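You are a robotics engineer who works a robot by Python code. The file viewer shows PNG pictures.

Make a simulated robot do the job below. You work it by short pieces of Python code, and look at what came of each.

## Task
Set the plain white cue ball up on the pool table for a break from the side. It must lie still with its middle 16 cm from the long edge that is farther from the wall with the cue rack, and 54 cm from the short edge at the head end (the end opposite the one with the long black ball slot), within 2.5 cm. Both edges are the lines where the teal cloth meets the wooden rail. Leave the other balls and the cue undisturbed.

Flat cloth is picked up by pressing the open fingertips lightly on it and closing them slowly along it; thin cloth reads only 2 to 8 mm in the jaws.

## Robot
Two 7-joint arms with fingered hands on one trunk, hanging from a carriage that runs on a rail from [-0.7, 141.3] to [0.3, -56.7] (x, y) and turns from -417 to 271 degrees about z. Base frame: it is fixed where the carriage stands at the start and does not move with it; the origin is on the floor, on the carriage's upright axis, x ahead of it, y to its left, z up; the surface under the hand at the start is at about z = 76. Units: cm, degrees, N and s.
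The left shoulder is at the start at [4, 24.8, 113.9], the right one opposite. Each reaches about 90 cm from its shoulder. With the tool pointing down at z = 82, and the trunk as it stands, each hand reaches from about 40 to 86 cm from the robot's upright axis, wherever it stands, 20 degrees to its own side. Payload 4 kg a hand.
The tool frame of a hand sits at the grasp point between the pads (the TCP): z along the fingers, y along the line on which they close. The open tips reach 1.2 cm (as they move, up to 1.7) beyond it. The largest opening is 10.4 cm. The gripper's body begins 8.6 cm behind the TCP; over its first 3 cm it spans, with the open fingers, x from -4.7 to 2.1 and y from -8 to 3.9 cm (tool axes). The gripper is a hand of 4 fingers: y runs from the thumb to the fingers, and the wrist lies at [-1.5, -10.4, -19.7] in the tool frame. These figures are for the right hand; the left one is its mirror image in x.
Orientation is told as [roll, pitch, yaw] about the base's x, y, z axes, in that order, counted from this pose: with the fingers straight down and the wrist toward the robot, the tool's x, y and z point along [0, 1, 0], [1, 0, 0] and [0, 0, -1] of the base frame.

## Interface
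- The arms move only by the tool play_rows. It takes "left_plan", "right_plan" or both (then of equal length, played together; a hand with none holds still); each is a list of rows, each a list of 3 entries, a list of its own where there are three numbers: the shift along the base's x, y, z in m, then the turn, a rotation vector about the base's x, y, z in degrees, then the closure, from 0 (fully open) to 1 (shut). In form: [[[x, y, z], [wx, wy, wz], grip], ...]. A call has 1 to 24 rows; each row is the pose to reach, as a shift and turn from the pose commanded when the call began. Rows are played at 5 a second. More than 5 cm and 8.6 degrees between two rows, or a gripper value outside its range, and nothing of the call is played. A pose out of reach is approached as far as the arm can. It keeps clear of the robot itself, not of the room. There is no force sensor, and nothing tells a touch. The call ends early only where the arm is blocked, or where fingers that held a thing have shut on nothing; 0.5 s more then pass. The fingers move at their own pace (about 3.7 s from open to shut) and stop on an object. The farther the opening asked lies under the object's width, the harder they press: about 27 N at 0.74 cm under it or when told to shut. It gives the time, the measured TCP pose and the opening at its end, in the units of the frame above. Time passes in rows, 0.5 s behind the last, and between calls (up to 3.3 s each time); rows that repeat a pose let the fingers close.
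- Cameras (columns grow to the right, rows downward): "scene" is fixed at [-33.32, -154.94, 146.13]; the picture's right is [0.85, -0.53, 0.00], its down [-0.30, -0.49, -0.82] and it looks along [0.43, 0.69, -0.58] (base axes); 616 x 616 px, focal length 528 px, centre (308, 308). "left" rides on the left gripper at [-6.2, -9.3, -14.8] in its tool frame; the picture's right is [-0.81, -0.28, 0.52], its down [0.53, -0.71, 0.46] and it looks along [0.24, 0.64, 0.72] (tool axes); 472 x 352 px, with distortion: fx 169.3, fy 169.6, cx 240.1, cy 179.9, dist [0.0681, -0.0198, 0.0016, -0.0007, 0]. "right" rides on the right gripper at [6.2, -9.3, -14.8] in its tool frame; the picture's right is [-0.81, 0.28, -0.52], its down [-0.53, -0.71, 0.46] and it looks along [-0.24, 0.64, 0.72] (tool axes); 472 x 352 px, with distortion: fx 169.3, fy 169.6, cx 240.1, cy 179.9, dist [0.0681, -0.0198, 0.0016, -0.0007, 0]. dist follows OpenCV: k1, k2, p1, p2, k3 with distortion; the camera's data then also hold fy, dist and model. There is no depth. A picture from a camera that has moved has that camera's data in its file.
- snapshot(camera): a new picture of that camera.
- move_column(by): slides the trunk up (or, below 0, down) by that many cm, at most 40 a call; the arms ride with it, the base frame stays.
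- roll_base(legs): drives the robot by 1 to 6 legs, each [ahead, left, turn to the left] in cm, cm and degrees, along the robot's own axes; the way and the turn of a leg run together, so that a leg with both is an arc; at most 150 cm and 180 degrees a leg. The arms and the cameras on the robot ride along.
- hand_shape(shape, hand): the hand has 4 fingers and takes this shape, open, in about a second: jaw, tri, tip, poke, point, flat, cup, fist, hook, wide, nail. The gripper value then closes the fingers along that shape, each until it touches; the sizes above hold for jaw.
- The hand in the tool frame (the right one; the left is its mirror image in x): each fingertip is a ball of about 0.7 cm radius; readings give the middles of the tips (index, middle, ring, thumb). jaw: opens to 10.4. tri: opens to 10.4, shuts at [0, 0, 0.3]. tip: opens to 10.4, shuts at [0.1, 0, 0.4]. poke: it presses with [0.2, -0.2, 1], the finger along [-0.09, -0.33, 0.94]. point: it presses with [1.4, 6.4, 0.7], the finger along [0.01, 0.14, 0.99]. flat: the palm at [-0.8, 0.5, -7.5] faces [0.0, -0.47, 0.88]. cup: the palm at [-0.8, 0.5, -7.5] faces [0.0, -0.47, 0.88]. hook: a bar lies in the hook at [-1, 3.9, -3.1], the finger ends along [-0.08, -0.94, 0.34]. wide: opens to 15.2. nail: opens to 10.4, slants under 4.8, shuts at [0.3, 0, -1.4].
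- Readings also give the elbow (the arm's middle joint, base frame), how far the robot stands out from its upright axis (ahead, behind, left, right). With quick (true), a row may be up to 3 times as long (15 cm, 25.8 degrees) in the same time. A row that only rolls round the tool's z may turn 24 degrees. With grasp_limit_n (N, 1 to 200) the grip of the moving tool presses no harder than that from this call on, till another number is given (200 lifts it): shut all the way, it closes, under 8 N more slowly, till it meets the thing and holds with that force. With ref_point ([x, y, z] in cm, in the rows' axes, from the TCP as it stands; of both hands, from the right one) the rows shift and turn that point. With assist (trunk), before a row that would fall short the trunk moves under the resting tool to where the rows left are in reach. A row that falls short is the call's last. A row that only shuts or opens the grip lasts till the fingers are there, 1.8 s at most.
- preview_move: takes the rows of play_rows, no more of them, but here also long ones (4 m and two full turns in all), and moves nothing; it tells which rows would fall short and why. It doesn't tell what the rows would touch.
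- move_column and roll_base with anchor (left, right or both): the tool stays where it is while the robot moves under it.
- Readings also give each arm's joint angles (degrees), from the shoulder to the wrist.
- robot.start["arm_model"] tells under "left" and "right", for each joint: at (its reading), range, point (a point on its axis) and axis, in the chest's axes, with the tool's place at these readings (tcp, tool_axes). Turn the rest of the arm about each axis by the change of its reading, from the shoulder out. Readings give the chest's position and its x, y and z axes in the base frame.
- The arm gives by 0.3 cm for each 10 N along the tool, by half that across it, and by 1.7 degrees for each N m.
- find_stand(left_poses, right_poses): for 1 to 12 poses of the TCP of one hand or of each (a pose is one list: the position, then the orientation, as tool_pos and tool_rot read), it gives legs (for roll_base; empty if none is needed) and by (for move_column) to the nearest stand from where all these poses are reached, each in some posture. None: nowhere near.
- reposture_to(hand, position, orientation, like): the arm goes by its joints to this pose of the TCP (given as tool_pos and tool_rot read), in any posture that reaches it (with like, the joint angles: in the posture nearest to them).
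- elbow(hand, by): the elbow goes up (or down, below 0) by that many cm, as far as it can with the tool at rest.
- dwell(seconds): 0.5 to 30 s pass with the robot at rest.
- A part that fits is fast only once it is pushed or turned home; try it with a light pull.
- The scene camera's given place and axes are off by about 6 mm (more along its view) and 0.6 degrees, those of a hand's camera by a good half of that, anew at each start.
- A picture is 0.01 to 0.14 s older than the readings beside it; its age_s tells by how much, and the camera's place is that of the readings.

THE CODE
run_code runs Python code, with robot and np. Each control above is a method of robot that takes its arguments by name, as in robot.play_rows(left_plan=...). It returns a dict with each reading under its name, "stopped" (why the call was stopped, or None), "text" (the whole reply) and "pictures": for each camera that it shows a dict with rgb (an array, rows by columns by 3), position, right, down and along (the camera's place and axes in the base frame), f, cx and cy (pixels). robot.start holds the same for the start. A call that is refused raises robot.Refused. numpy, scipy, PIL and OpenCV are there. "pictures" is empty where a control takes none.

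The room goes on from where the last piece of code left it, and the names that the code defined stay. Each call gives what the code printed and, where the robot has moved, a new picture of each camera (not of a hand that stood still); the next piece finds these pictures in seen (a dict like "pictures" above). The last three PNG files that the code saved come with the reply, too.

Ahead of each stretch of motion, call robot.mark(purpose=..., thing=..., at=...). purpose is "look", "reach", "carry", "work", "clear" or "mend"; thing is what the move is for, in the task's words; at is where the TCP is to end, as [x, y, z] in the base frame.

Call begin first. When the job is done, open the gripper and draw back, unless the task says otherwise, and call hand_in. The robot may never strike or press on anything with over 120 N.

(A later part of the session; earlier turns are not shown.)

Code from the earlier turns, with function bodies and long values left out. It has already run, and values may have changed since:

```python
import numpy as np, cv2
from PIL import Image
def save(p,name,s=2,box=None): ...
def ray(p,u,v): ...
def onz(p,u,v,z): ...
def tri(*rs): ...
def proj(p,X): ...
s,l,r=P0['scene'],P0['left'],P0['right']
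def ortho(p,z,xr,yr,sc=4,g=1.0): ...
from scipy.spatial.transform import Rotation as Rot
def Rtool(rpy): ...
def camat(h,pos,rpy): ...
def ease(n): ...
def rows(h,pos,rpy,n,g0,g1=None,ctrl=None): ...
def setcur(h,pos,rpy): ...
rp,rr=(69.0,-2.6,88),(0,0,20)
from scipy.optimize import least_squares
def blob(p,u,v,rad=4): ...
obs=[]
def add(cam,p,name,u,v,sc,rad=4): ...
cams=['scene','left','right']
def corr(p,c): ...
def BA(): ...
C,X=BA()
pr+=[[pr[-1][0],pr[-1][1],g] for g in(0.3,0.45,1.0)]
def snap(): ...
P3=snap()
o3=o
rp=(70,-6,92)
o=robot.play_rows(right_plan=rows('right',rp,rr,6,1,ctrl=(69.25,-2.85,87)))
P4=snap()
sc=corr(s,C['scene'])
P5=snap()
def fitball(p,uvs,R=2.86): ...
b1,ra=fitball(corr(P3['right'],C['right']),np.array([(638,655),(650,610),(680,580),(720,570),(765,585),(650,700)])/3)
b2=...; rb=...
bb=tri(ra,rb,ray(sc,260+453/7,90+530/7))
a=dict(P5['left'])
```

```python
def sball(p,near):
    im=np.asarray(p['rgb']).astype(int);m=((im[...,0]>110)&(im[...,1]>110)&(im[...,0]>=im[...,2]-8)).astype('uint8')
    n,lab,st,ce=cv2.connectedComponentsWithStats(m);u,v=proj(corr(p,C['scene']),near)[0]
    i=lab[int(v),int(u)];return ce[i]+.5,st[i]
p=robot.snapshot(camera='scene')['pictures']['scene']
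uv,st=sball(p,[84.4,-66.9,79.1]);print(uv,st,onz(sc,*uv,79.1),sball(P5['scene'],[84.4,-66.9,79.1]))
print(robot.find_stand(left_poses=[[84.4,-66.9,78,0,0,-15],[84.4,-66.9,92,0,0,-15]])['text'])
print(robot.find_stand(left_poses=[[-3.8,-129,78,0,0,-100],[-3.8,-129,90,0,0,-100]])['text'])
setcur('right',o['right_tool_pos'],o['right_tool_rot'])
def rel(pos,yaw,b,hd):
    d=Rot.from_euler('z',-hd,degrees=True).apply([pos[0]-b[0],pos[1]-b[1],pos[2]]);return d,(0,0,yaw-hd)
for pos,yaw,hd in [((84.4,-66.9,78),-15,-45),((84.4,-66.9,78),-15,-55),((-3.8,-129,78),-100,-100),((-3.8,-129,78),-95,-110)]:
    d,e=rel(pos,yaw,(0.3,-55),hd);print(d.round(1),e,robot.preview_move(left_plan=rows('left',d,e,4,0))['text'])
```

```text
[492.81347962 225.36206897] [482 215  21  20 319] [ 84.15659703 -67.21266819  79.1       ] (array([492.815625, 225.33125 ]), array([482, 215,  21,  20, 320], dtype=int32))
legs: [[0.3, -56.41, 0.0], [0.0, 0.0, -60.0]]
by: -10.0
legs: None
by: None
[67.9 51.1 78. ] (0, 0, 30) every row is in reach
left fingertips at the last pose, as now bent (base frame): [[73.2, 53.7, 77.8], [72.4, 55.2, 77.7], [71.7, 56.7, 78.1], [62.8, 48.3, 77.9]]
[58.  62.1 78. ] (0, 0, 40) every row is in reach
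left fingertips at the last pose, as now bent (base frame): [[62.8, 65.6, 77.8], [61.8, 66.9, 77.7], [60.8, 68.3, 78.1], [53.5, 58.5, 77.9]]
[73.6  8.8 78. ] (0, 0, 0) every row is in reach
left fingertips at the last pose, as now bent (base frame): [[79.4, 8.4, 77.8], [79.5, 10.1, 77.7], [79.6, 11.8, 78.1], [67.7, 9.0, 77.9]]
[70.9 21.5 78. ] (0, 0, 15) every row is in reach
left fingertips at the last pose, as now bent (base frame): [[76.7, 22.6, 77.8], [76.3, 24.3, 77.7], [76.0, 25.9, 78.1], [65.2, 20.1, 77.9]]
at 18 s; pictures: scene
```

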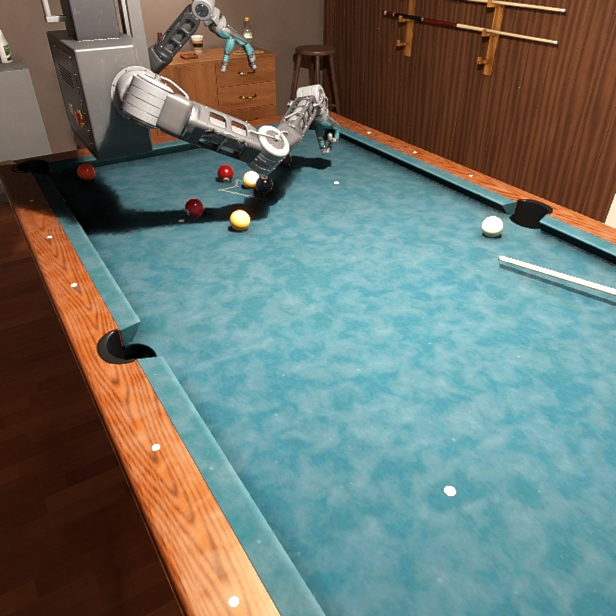

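```python
d,e=rel((83.5,-67,93),-15,(0.25,-56),-50)
rp,rr=(55,-24,106),(0,0,10)
pl=rows('left',d,e,12,0,ctrl=(59,46,104));pr=rows('right',rp,rr,12,0.7,0,ctrl=(66,-8,99))
pv=robot.preview_move(left_plan=pl,right_plan=pr);print(pv['text'])
if 'every row is in reach' in pv['text']:
    robot.mark(purpose='mend',thing='white cue ball',at=[84.2,-67.2,78.0])
    o=robot.play_rows(left_plan=pl,right_plan=pr);print(o['stopped'],o['left_elbow'],o['right_elbow'],o['right_tool_pos'])
    if o['stopped'] is None and o['left_elbow'][2]>94 and o['right_elbow'][2]>94:
        o=robot.roll_base(legs=[[0.3,-56.1,0],[0,0,-50]]);print(o['text'])
        P6=snap();o6=o
        save(P6['scene'],'s.png',2);save(P6['left'],'l.png',3);save(P6['right'],'r.png',3)
```

```text
every row is in reach
left fingertips at the last pose, as now bent (base frame): [[67.0, 59.8, 92.8], [66.1, 61.2, 92.7], [65.2, 62.7, 93.1], [57.1, 53.5, 92.9]]
right fingertips at the last pose, as now bent (base frame): [[55.0, -23.1, 105.7], [55.5, -24.8, 105.7], [54.8, -26.5, 112.0], [54.3, -24.2, 105.8]]
None [18.16, 51.99, 103.13] [25.98, -46.17, 102.96] [54.97, -23.74, 105.98]
clock: 26.4
left_tool_pos: [83.24, -69.95, 93.0]
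left_tool_rot: [0.4, 0.1, -17.0]
left_finger_gap: 10.36
left_shape: jaw
left_fingertips: [[-0.62, 5.77, 0.25], [1.08, 5.86, 0.38], [2.83, 5.99, 0.05], [0.06, -5.89, 0.17]]
left_joint angles: [44.9, 59.3, -25.6, 80.4, 40.9, -78.8, 37.9]
left_elbow: [52.71, -38.74, 103.2]
right_tool_pos: [15.44, -114.47, 106.02]
right_tool_rot: [0.0, -0.2, -41.9]
right_finger_gap: 9.74
right_shape: tri
right_fingertips: [[0.9, 5.86, 0.32], [-0.87, 6.0, 0.38], [-2.52, -0.74, -5.46], [-0.02, -5.92, 0.18]]
right_joint angles: [57.3, 44.0, -29.1, 112.6, 54.6, -100.7, 30.6]
right_elbow: [-20.11, -105.48, 102.84]
trunk travel left (down, up): [-42.1, 34.2]
robot x, y, heading: [0.22, -56.25, -51.8]
stands out: [68.0, 9.4, 64.0, 54.6]
chest position: [0.24, -56.4, 113.85]
chest axes: [[0.6167, -0.7872, 0.0], [0.7872, 0.6167, 0.0001], [-0.0001, -0.0001, 1.0]]
at 27 s; pictures: scene, right, left, s.png, l.png, r.png
```

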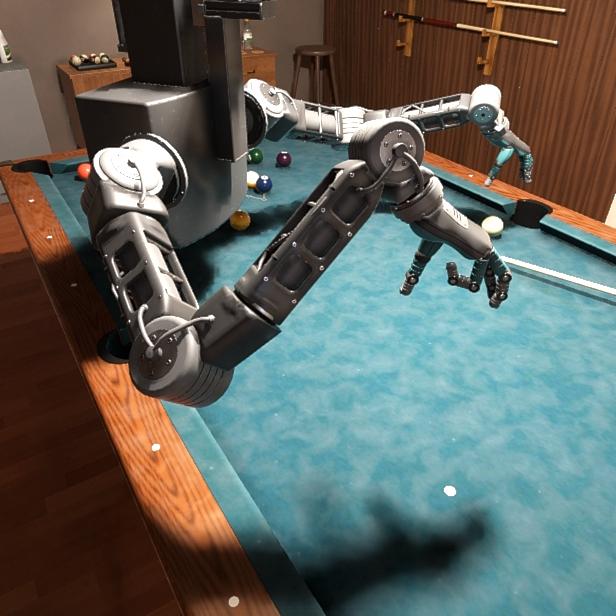

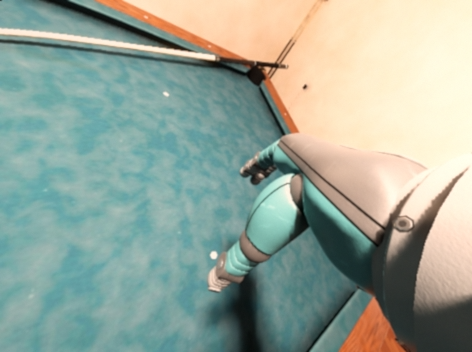

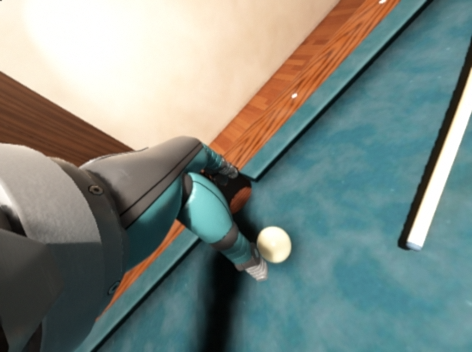

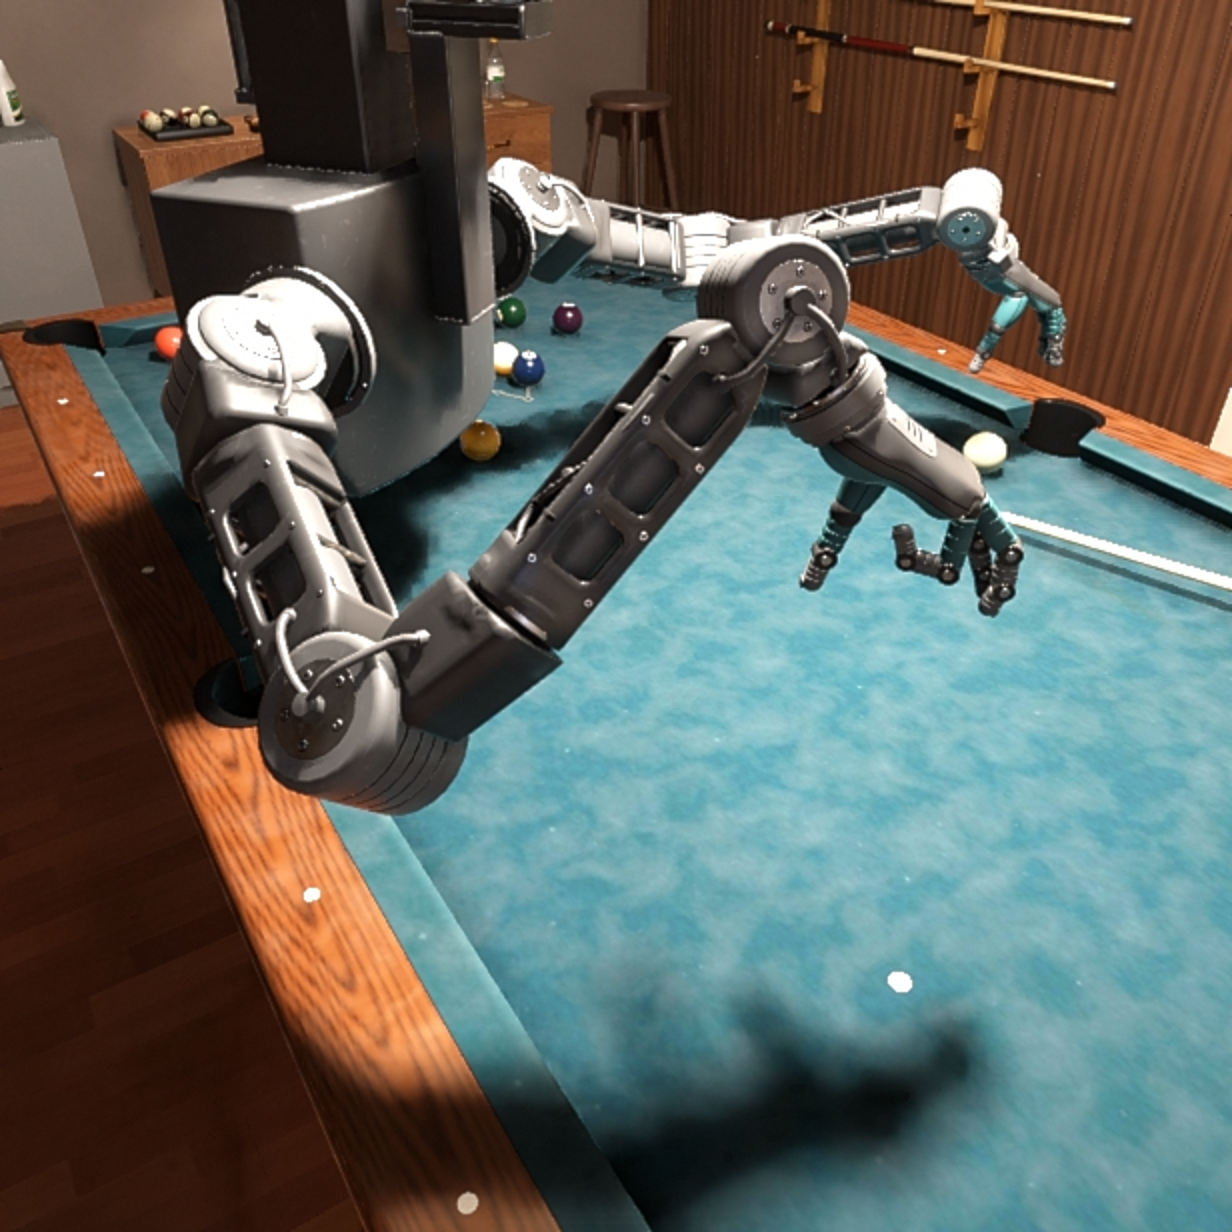

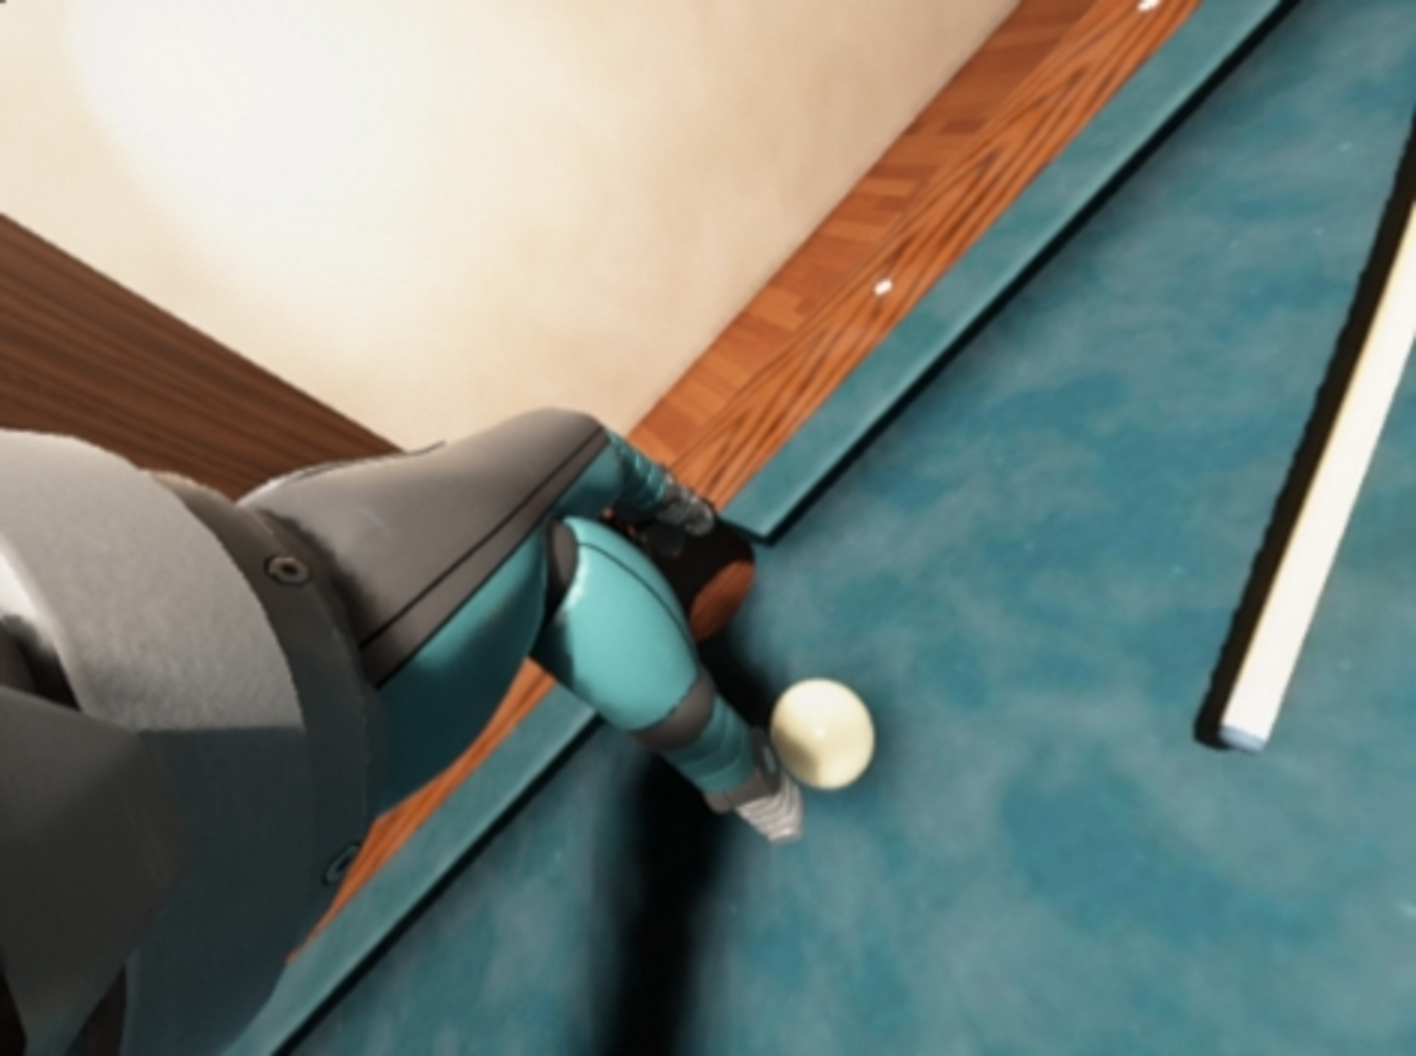

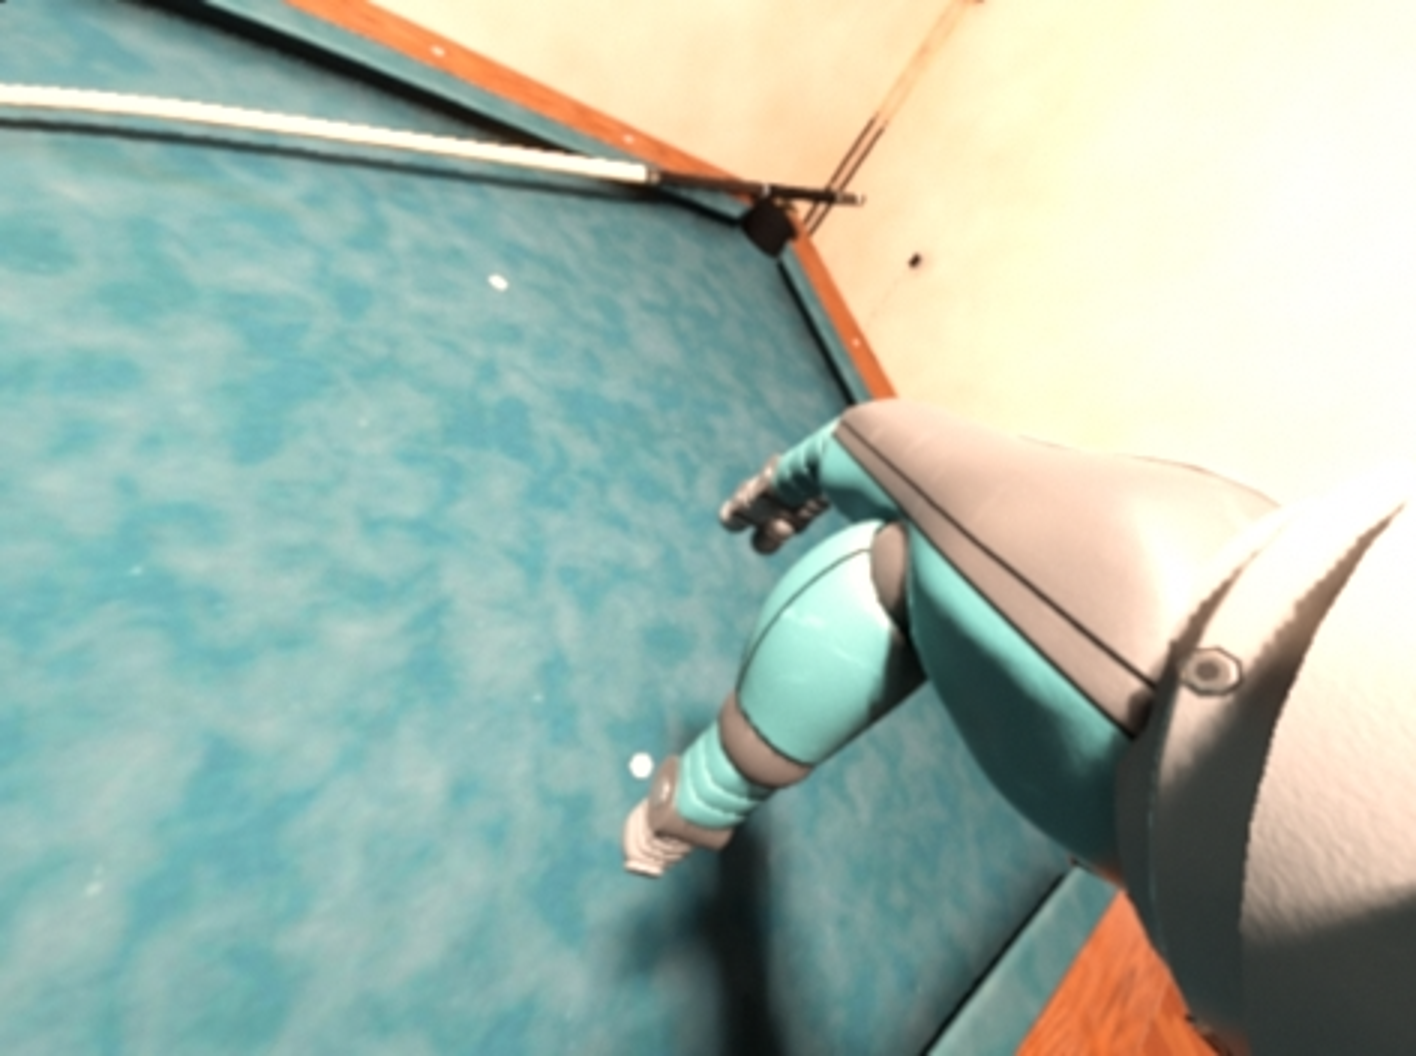

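```python
l6,r6=P6['left'],P6['right']
add('scene',s,'ball2',492.8,225.6,1,0);add('left',l6,'ball2',822.5,733.5,3,0)
add('scene',s,'sp3',899,981,2,10);add('right',r6,'sp3',640.5,765,3,0)
add('right',r6,'d5',437,51,3,3);add('left',l6,'d5',883,287,3,4)
add('right',r6,'d6',628,139,3,3);add('left',l6,'d6',1149,4,3,0)
add('right',P3['right'],'sp2',832,866,3,14);add('right',P3['right'],'d1',802,176,3,4)
add('left',P5['left'],'sp2',330+795/8,20+786/8,1,9)
known=[]
def tipsW(o,h):return np.array(o[h+'_tool_pos'])+np.array(o[h+'_fingertips'])@Rtool(o[h+'_tool_rot']).T
def BA():
    names=sorted({o[2] for o in obs})
    X0=np.array([tri(*[ray(o[1],o[3],o[4]) for o in obs if o[2]==n])[0] for n in names])
    sig=np.array([[.4]*3+[.4,.4,.8],[.25]*3+[.22,.22,.35],[.25]*3+[.22,.22,.35]])
    def f(x):
        C=x[:18].reshape(3,6);zc,zr=x[18:20];X=x[20:].reshape(-1,3)
        e=[]
        for n,P in zip(names,X):
            if n[:2]=='sp':e.append((P[2]-zc)/.05)
            elif n[:4]=='ball':e.append((P[2]-zc-2.86)/.08)
            elif n[0] in 'de':e.append((P[2]-zr)/.05)
        return np.concatenate([(proj(corr(p,C[cams.index(c)]),X[names.index(n)])[0]-[u,v])/0.5 for c,p,n,u,v in obs]+[(C/sig).ravel(),e])
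    so=least_squares(f,np.r_[np.zeros(18),76,80,X0.ravel()],loss='soft_l1')
    rs=so.fun[:2*len(obs)]*.5
    print('res',np.abs(rs).max(),rs.std(),'z',so.x[18:20])
    return dict(zip(cams,so.x[:18].reshape(3,6))),dict(zip(names,so.x[20:].reshape(-1,3)))
C,X=BA()
for k,v in {**C,**X}.items():print(k,v.round(2))
sc=corr(s,C['scene'])
print(onz(l6,822.5/3,733.5/3,79.0))
def overlay(p,pc,Pts,box,k,name,g=0.7):
    im=(255*(np.asarray(p['rgb'])/255.)**g).astype('uint8')[box[1]:box[3],box[0]:box[2]]
    im=cv2.resize(im,None,fx=k,fy=k,interpolation=cv2.INTER_CUBIC)
    for Q in Pts:
        u,v=(proj(pc,Q)[0]-box[:2])*k;rad=0.7*pc['f']/((Q-pc['position'])@pc['along'])*k
        cv2.circle(im,(int(u),int(v)),int(rad),(255,0,0),1)
    Image.fromarray(im).save(name)
overlay(P6['scene'],sc,np.vstack([tipsW(o6,'left'),tipsW(o6,'right')]),(390,140,550,320),6,'s.png')
overlay(l6,corr(l6,C['left']),tipsW(o6,'left'),(180,140,310,290),7,'l.png')
rc=corr(r6,C['right'])
for uv in [(857,342),(830,328),(868,398),(795,255),(1118,887),(1015,1054)]:print(onz(rc,uv[0]/3,uv[1]/3,X['d1'][2]).round(1))
```

```text
res 87.69385464647252 12.836603918150535 z [76.56976616 80.72290957]
scene [ 0.26  0.26 -0.18  0.25  0.07  0.22]
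left [-0.1  -0.03 -0.01 -0.11  0.14 -1.28]
right [ 0.56 -0.17  0.01  0.04  0.2   0.05]
ball [69.05 -2.89 79.46]
ball2 [ 83.03 -67.74  79.46]
d1 [103.93  16.87  80.76]
d2 [104.08 -11.12  80.75]
d3 [104.27 -38.99  80.73]
d5 [ 137.01 -127.02   80.69]
d6 [ 127.66 -156.82   80.69]
e1 [67.32 53.16 80.72]
sp2 [ 68.21 -11.89  76.55]
sp3 [  12.39 -124.     76.57]
t1 [242.26  37.37 116.25]
t2 [241.73  37.32 101.47]
[ 83.74859852 -67.96912024  79.        ]
[  70.1 -188.4   80.8]
[  72.1 -181.7   80.8]
[  55.7 -181.8   80.8]
[  91.6 -183.    80.8]
[ -18.8 -176.5   80.8]
[ -19.3 -148.2   80.8]
at 27 s; pictures: s.png, l.png
```

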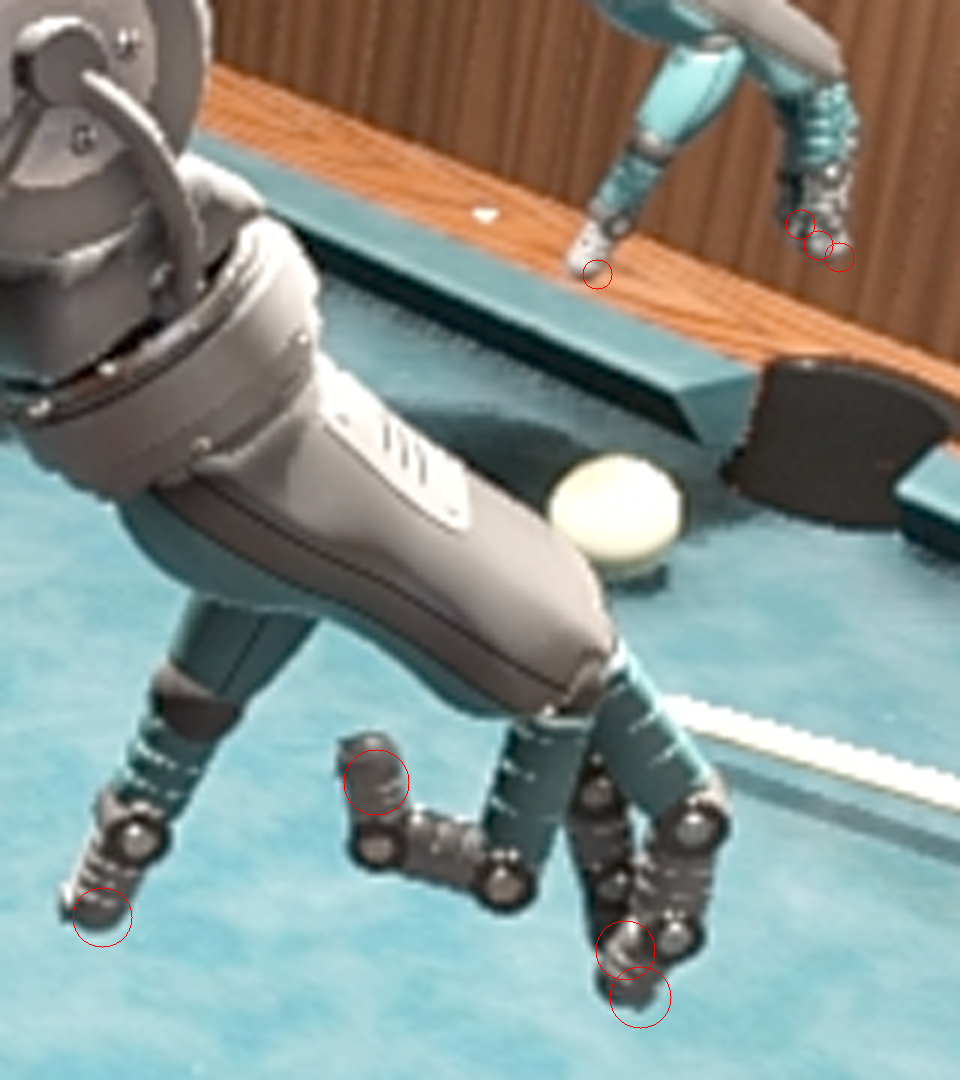

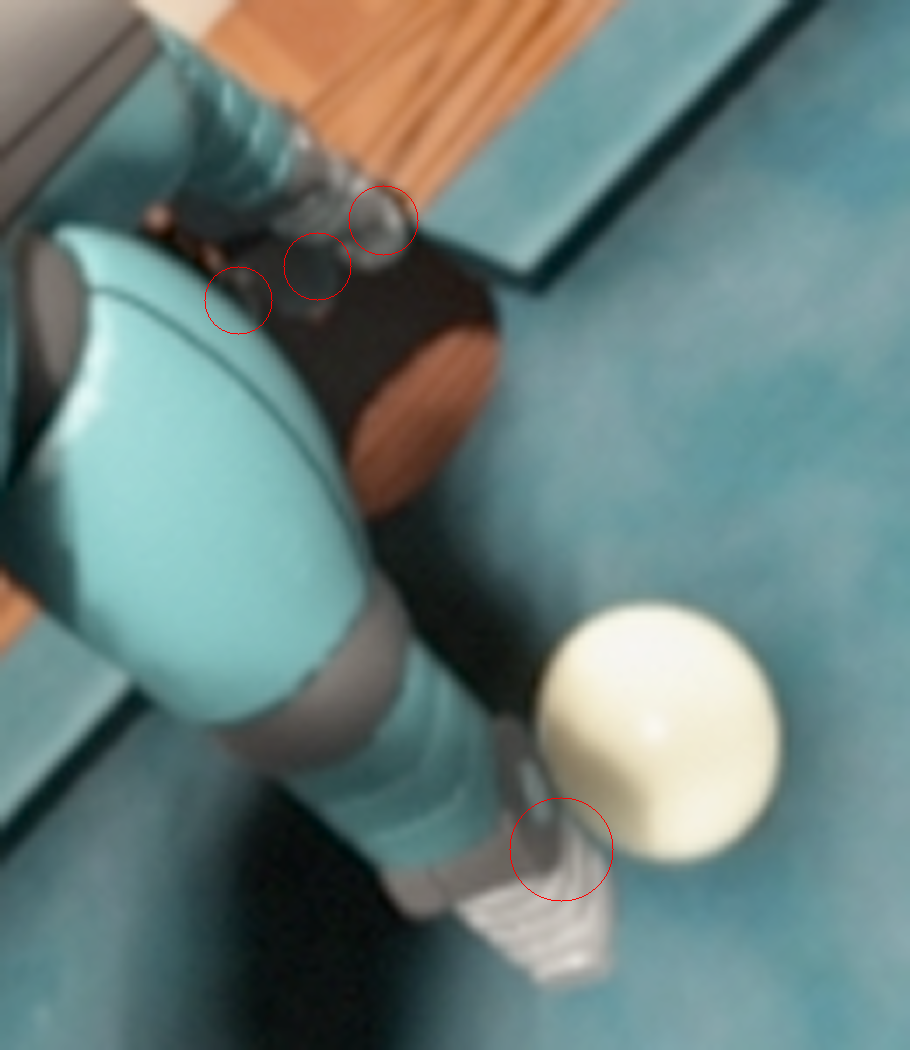

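```python
obs=[q for q in obs if q[2] not in('d5','d6')]
add('right',r6,'d6',437,51,3,3);add('left',l6,'d6',1149,4,3,0)
tl,tr=tipsW(o6,'left'),tipsW(o6,'right')
known=[('left',l6,tl[0],180+375/7,140+232/7,1.0),('left',l6,tl[1],180+302/7,140+285/7,1.2),('left',l6,tl[3],180+565/7,140+920/7,4),
('right',r6,tr[0],733/3,517/3,1.0),('right',r6,tr[1],767/3,540/3,1.0),('right',r6,tr[3],645/3,845/3,4),
('scene',s,tl[3],390+582/6,140+264/6,1.0),('scene',s,tl[0],390+832/6,140+250/6,1.0),
('scene',s,tr[3],390+100/6,140+903/6,1.2),('scene',s,tr[1],390+630/6,140+982/6,1.2),('scene',s,tr[2],390+371/6,140+764/6,1.2)]
def BA():
    names=sorted({o[2] for o in obs})
    pics=[]
    for q in obs+known:
        if q[0]!='scene' and id(q[1]) not in pics:pics.append(id(q[1]))
    X0=np.array([tri(*[ray(o[1],o[3],o[4]) for o in obs if o[2]==n])[0] for n in names])
    sig=np.array([[.4]*3+[.4,.4,.8],[.25]*3+[.22,.22,.35],[.25]*3+[.22,.22,.35]]);m=20+6*len(pics)
    def f(x):
        C=x[:18].reshape(3,6);zc,zr=x[18:20];N=x[20:m].reshape(-1,6);X=x[m:].reshape(-1,3)
        e=[(zc-76)/.3]
        for n,P in zip(names,X):
            if n[:2]=='sp':e.append((P[2]-zc)/.05)
            elif n[:4]=='ball':e.append((P[2]-zc-2.86)/.08)
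            elif n[0] in 'de':e.append((P[2]-zr)/.05)
        ch={}
        def cc(c,p):
            if id(p) not in ch:ch[id(p)]=corr(p,C[cams.index(c)]+(N[pics.index(id(p))] if c!='scene' else 0))
            return ch[id(p)]
        return np.concatenate([(proj(cc(c,p),X[names.index(n)])[0]-[u,v])/0.5 for c,p,n,u,v in obs]+[(proj(cc(c,p),Q)[0]-[u,v])/sg for c,p,Q,u,v,sg in known]+[(C/sig).ravel(),(N/np.array([.12]*3+[.08]*3)).ravel(),e])
    so=least_squares(f,np.r_[np.zeros(18),76,80,np.zeros(m-20),X0.ravel()],max_nfev=15)
    rs=so.fun[:2*len(obs)]*.5
    print('res',np.abs(rs).max(),rs.std(),'z',so.x[18:20],so.fun[2*len(obs):2*len(obs)+2*len(known)].round(1))
    return dict(zip(cams,so.x[:18].reshape(3,6))),dict(zip(names,so.x[m:].reshape(-1,3)))
C,X=BA()
for k,v in {**C,**X}.items():print(k,v.round(2))
sc=corr(s,C['scene'])
print(fitball(corr(l6,C['left']),np.array([(538,720),(570,635),(650,602),(740,640),(781,740),(750,828),(672,861),(580,820)])/7+[180,140])[0])
print('old grip',Rtool(o3['right_tool_rot']).T@(X['ball']-o3['right_tool_pos']))
```

```text
res 0.4132374891440236 0.16399695211344717 z [75.99992682 80.15338724] [-0.2  0.3  0.4 -0.4 -0.2 -0.6  0.2  0.5 -0.2 -0.3  0.6 -0.8  1.  -0.3
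 -0.5 -0.9 -0.4  0.2  0.2 -0.2 -0.3  0.7]
scene [ 0.11  0.35  0.06  0.13  0.16 -0.32]
left [-0.1   0.14  0.1  -0.   -0.1  -0.51]
right [ 0.04 -0.06  0.13  0.05  0.    0.55]
ball [69.5  -2.99 78.88]
ball2 [ 83.64 -67.99  78.89]
d1 [104.41  16.52  80.17]
d2 [104.53 -11.43  80.15]
d3 [104.65 -39.4   80.15]
d6 [ 105.18 -123.23   80.15]
e1 [67.8  52.94 80.14]
sp2 [ 68.6  -12.07  75.98]
sp3 [  12.3  -124.31   76.  ]
t1 [243.87  36.88 115.14]
t2 [243.13  36.63 100.26]
[ 83.51964563 -68.0986003   79.33415947]
old grip [-0.61765923  0.11770118  0.29711342]
at 27 s; pictures: none, as the robot has not moved
```

```python
setcur('left',o6['left_tool_pos'],o6['left_tool_rot']);setcur('right',o6['right_tool_pos'],o6['right_tool_rot'])
lp,lr=(83.5,-68.42,77.85),(0,0,-15)
pl=rows('left',lp,lr,9,0,0.24,ctrl=(83.5,-68.42,86))
pv=robot.preview_move(left_plan=pl);print(pv['text'])
if 'every row is in reach' in pv['text']:
    robot.mark(purpose='reach',thing='white cue ball',at=list(lp))
    o=robot.play_rows(left_plan=pl);setcur('left',lp,lr);print(o['text'])
    P7=snap();o7=o
    overlay(P7['scene'],sc,tipsW(o,'left'),(440,160,550,260),8,'s.png')
    overlay(P7['left'],corr(P7['left'],C['left']),np.vstack([tipsW(o,'left'),X['ball2']]),(160,130,310,290),7,'l.png')
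    print(Rtool(o['left_tool_rot']).T@(X['ball2']-o['left_tool_pos']))
```

```text
every row is in reach
left fingertips at the last pose, as now bent (base frame): [[89.0, -70.4, 77.6], [89.5, -68.8, 77.5], [90.0, -67.2, 77.9], [77.8, -66.8, 77.7]]
clock: 31.2
left_tool_pos: [83.48, -68.3, 77.81]
left_tool_rot: [-0.4, -0.1, -15.0]
left_finger_gap: 8.04
left_shape: jaw
left_fingertips: [[-0.62, 4.64, 0.39], [1.07, 4.69, 0.46], [2.69, 4.68, -0.02], [0.05, -4.7, 0.27]]
left_joint angles: [30.6, 56.2, -26.2, 74.4, 35.6, -61.7, 44.0]
left_elbow: [50.4, -37.84, 98.8]
right_tool_pos: [15.41, -114.5, 106.03]
right_tool_rot: [0.0, -0.2, -42.1]
right_finger_gap: 9.74
right_shape: tri
right_fingertips: [[0.9, 5.86, 0.32], [-0.87, 6.0, 0.38], [-2.52, -0.74, -5.46], [-0.02, -5.92, 0.18]]
right_joint angles: [57.3, 44.0, -29.1, 112.6, 54.6, -100.8, 30.6]
right_elbow: [-20.11, -105.48, 102.84]
left joints allow a turn about the tool's z of: [80.0, -80.0]
trunk travel left (down, up): [-42.1, 34.2]
robot x, y, heading: [0.22, -56.25, -51.8]
stands out: [66.4, 9.4, 65.2, 54.6]
chest position: [0.23, -56.42, 113.85]
chest axes: [[0.6164, -0.7874, 0.0], [0.7874, 0.6164, -0.0001], [0.0001, 0.0001, 1.0]]
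[ 0.33428854  0.08074948 -1.0814092 ]
at 32 s; pictures: scene, left, s.png, l.png
```

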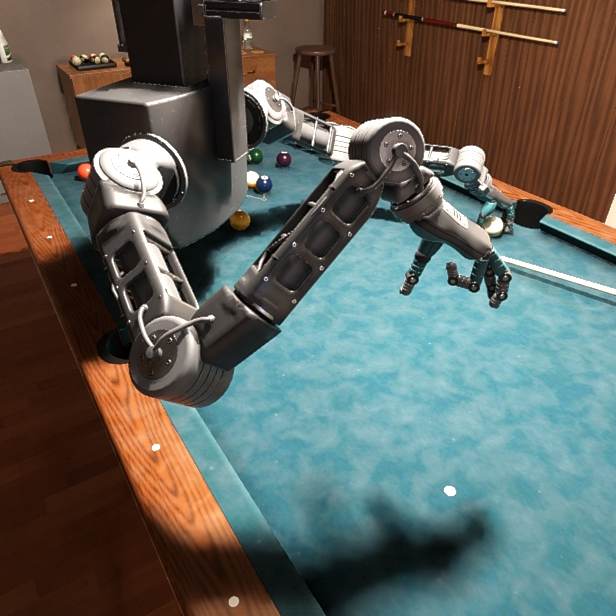

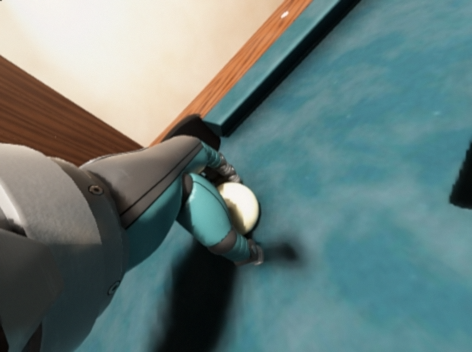

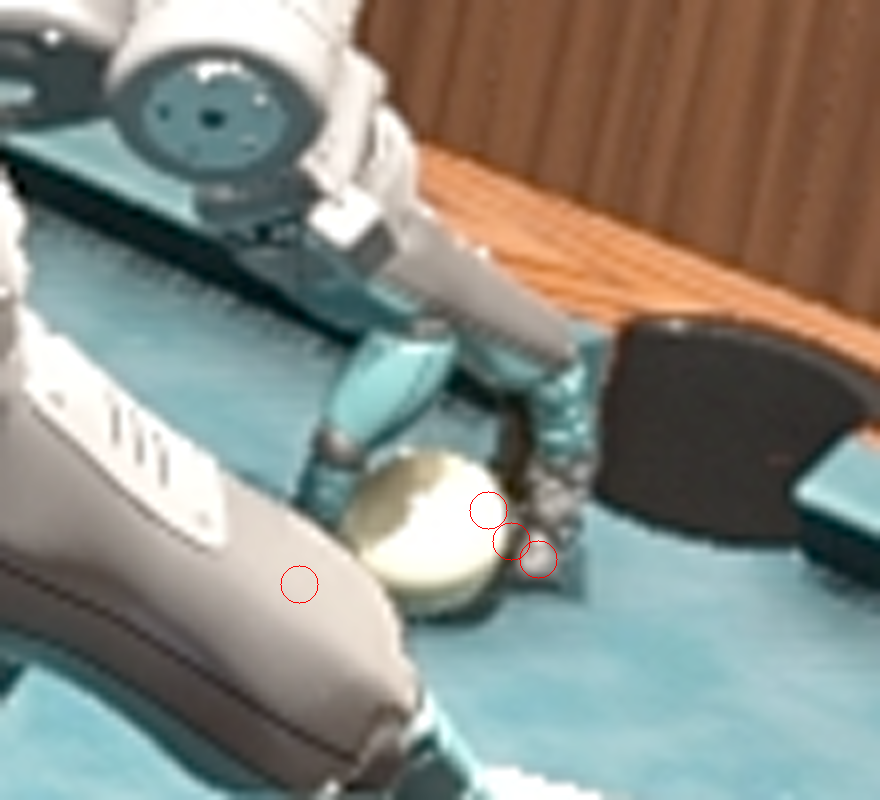

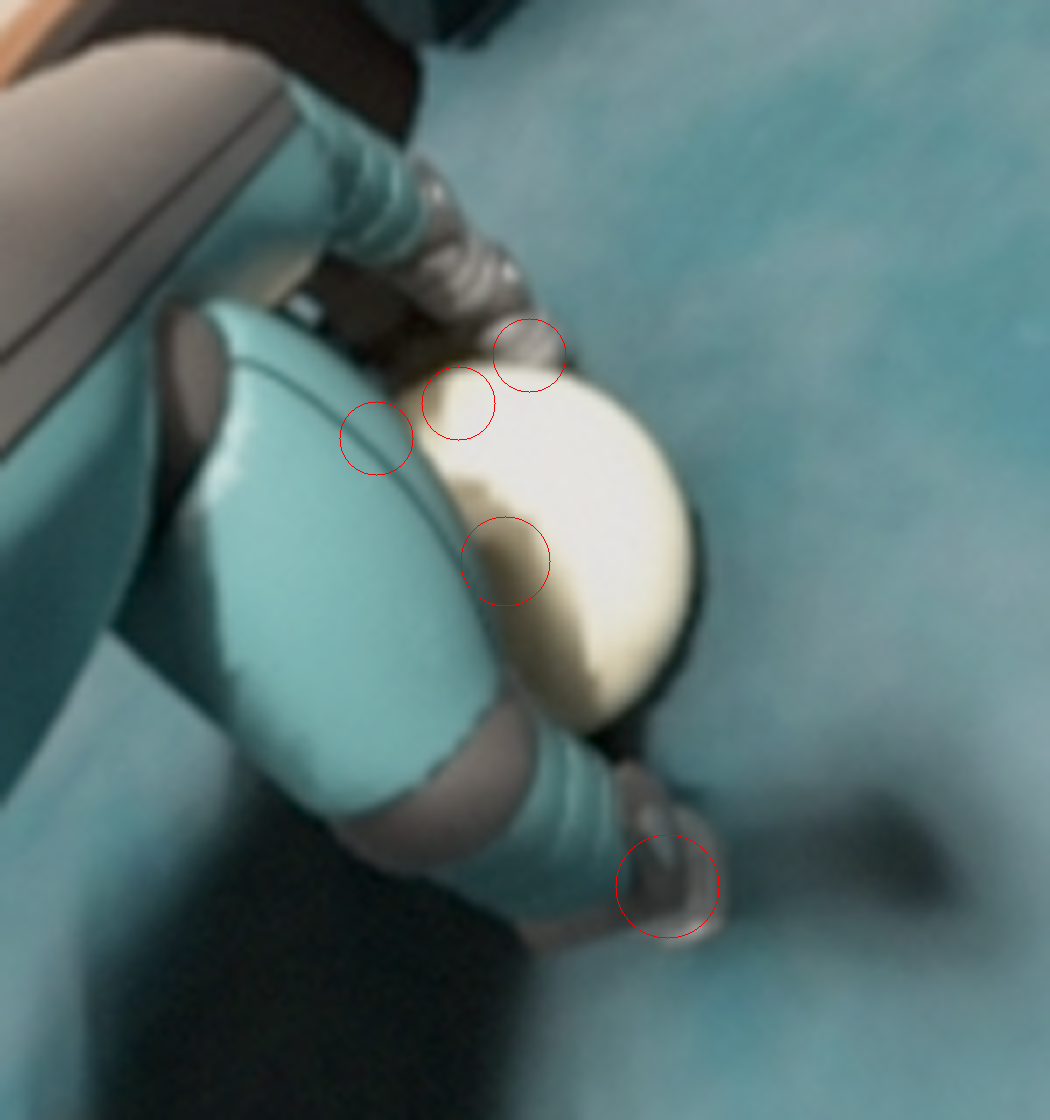

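```python
Z=[0,0,0]
o=robot.play_rows(left_plan=[[Z,Z,0.42],[Z,Z,0.7]],grasp_limit_n=5);print(o['text'])
P8=snap();o8=o
overlay(P8['scene'],sc,tipsW(o,'left'),(440,160,550,260),8,'s.png')
overlay(P8['left'],corr(P8['left'],C['left']),np.vstack([tipsW(o,'left'),X['ball2']]),(160,130,310,290),7,'l.png')
```

```text
clock: 35.8
left_tool_pos: [83.45, -68.41, 77.81]
left_tool_rot: [-0.4, -0.1, -15.0]
left_finger_gap: 3.4
left_shape: jaw
left_fingertips: [[-0.56, 2.3, 0.39], [1.13, 2.54, 0.39], [2.66, 2.26, 0.01], [0.07, -2.33, 0.4]]
left_joint angles: [30.5, 56.2, -26.2, 74.6, 35.6, -61.7, 44.1]
left_elbow: [50.36, -37.62, 98.98]
right_tool_pos: [15.42, -114.49, 106.02]
right_tool_rot: [0.0, -0.2, -42.1]
right_finger_gap: 9.74
right_shape: tri
right_fingertips: [[0.9, 5.86, 0.32], [-0.87, 6.0, 0.38], [-2.52, -0.74, -5.46], [-0.02, -5.92, 0.18]]
right_joint angles: [57.3, 44.0, -29.1, 112.6, 54.6, -100.8, 30.6]
right_elbow: [-20.11, -105.48, 102.84]
left joints allow a turn about the tool's z of: [80.0, -80.0]
trunk travel left (down, up): [-42.1, 34.2]
robot x, y, heading: [0.22, -56.25, -51.8]
stands out: [65.6, 9.4, 64.6, 54.6]
chest position: [0.23, -56.41, 113.85]
chest axes: [[0.6164, -0.7874, 0.0], [0.7874, 0.6164, 0.0], [0.0, 0.0, 1.0]]
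stopped in row 2 (left hand): the held thing left the tool; the commanded pose is now the measured one
at 36 s; pictures: scene, left, s.png, l.png
```

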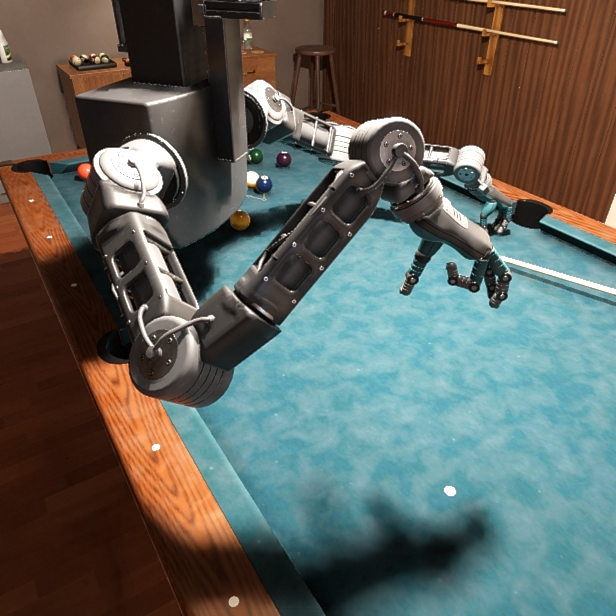

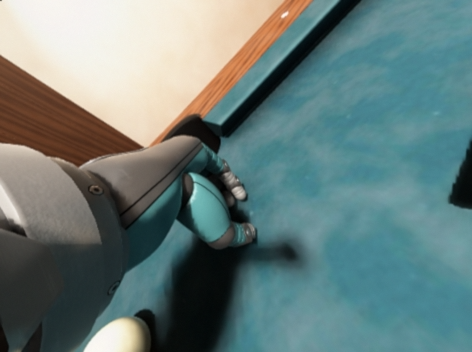

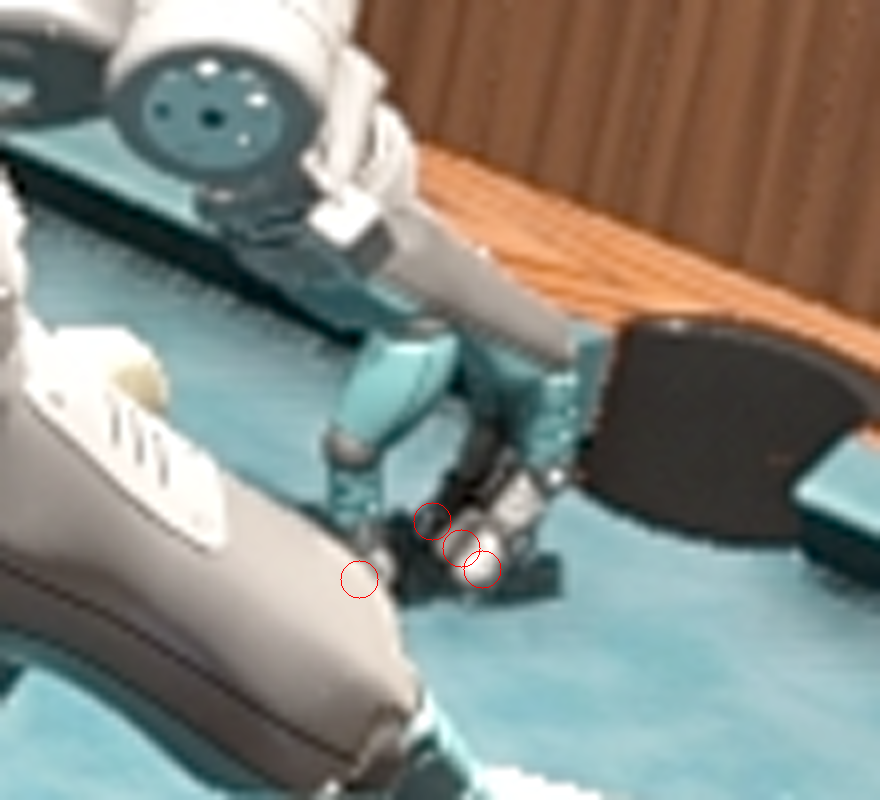

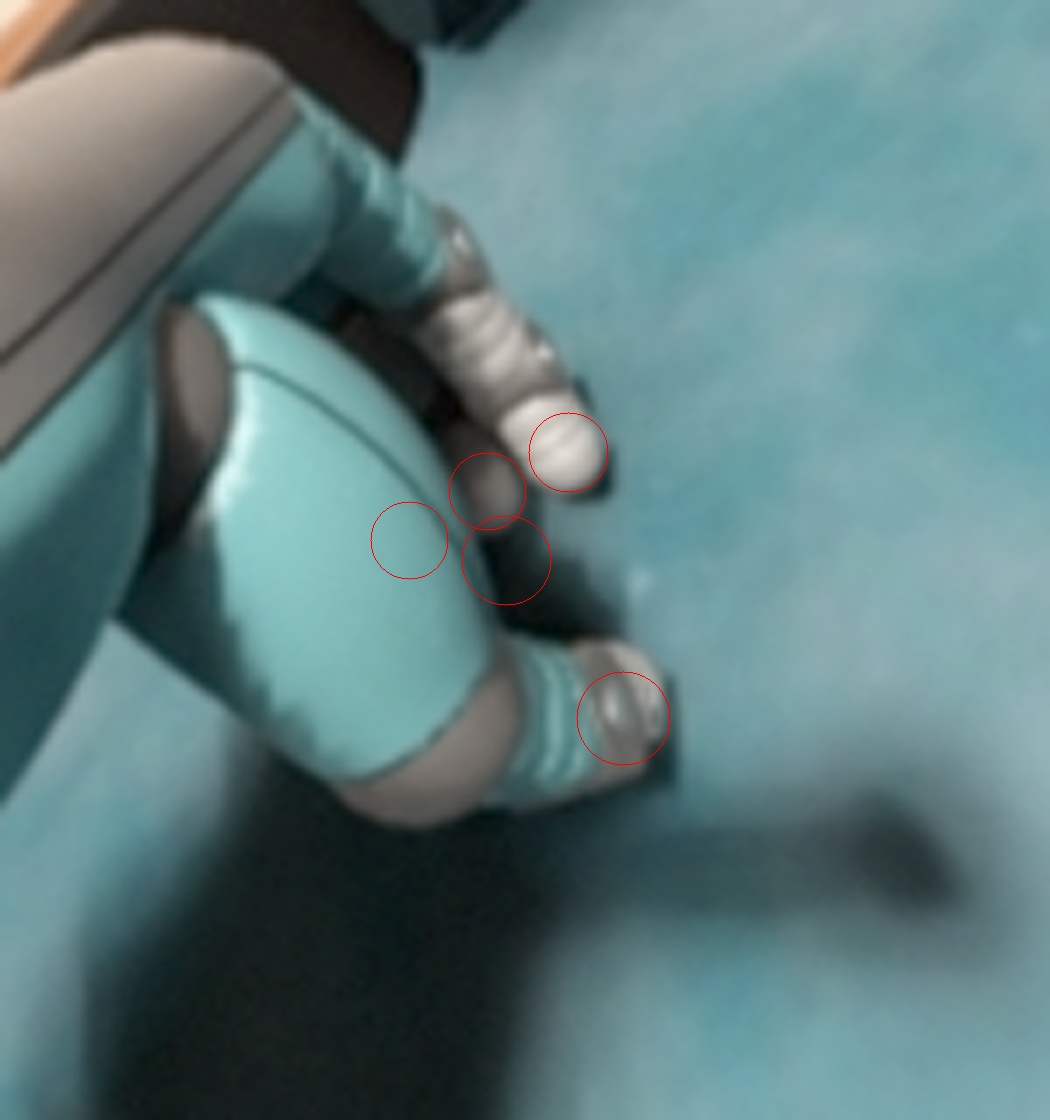

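```python
P9=snap()
save(P9['scene'],'s.png',2)
a=dict(P9['left']);a['rgb']=255*(a['rgb']/255.)**0.6;save(a,'l.png',3)
print(onz(sc,440+95/8,160+395/8,78.9))
print([m for m in dir(robot) if not m.startswith('_')])
```

```text
[ 81.84674129 -53.76312583  78.9       ]
['Refused', 'start']
at 39 s; pictures: s.png, l.png
```

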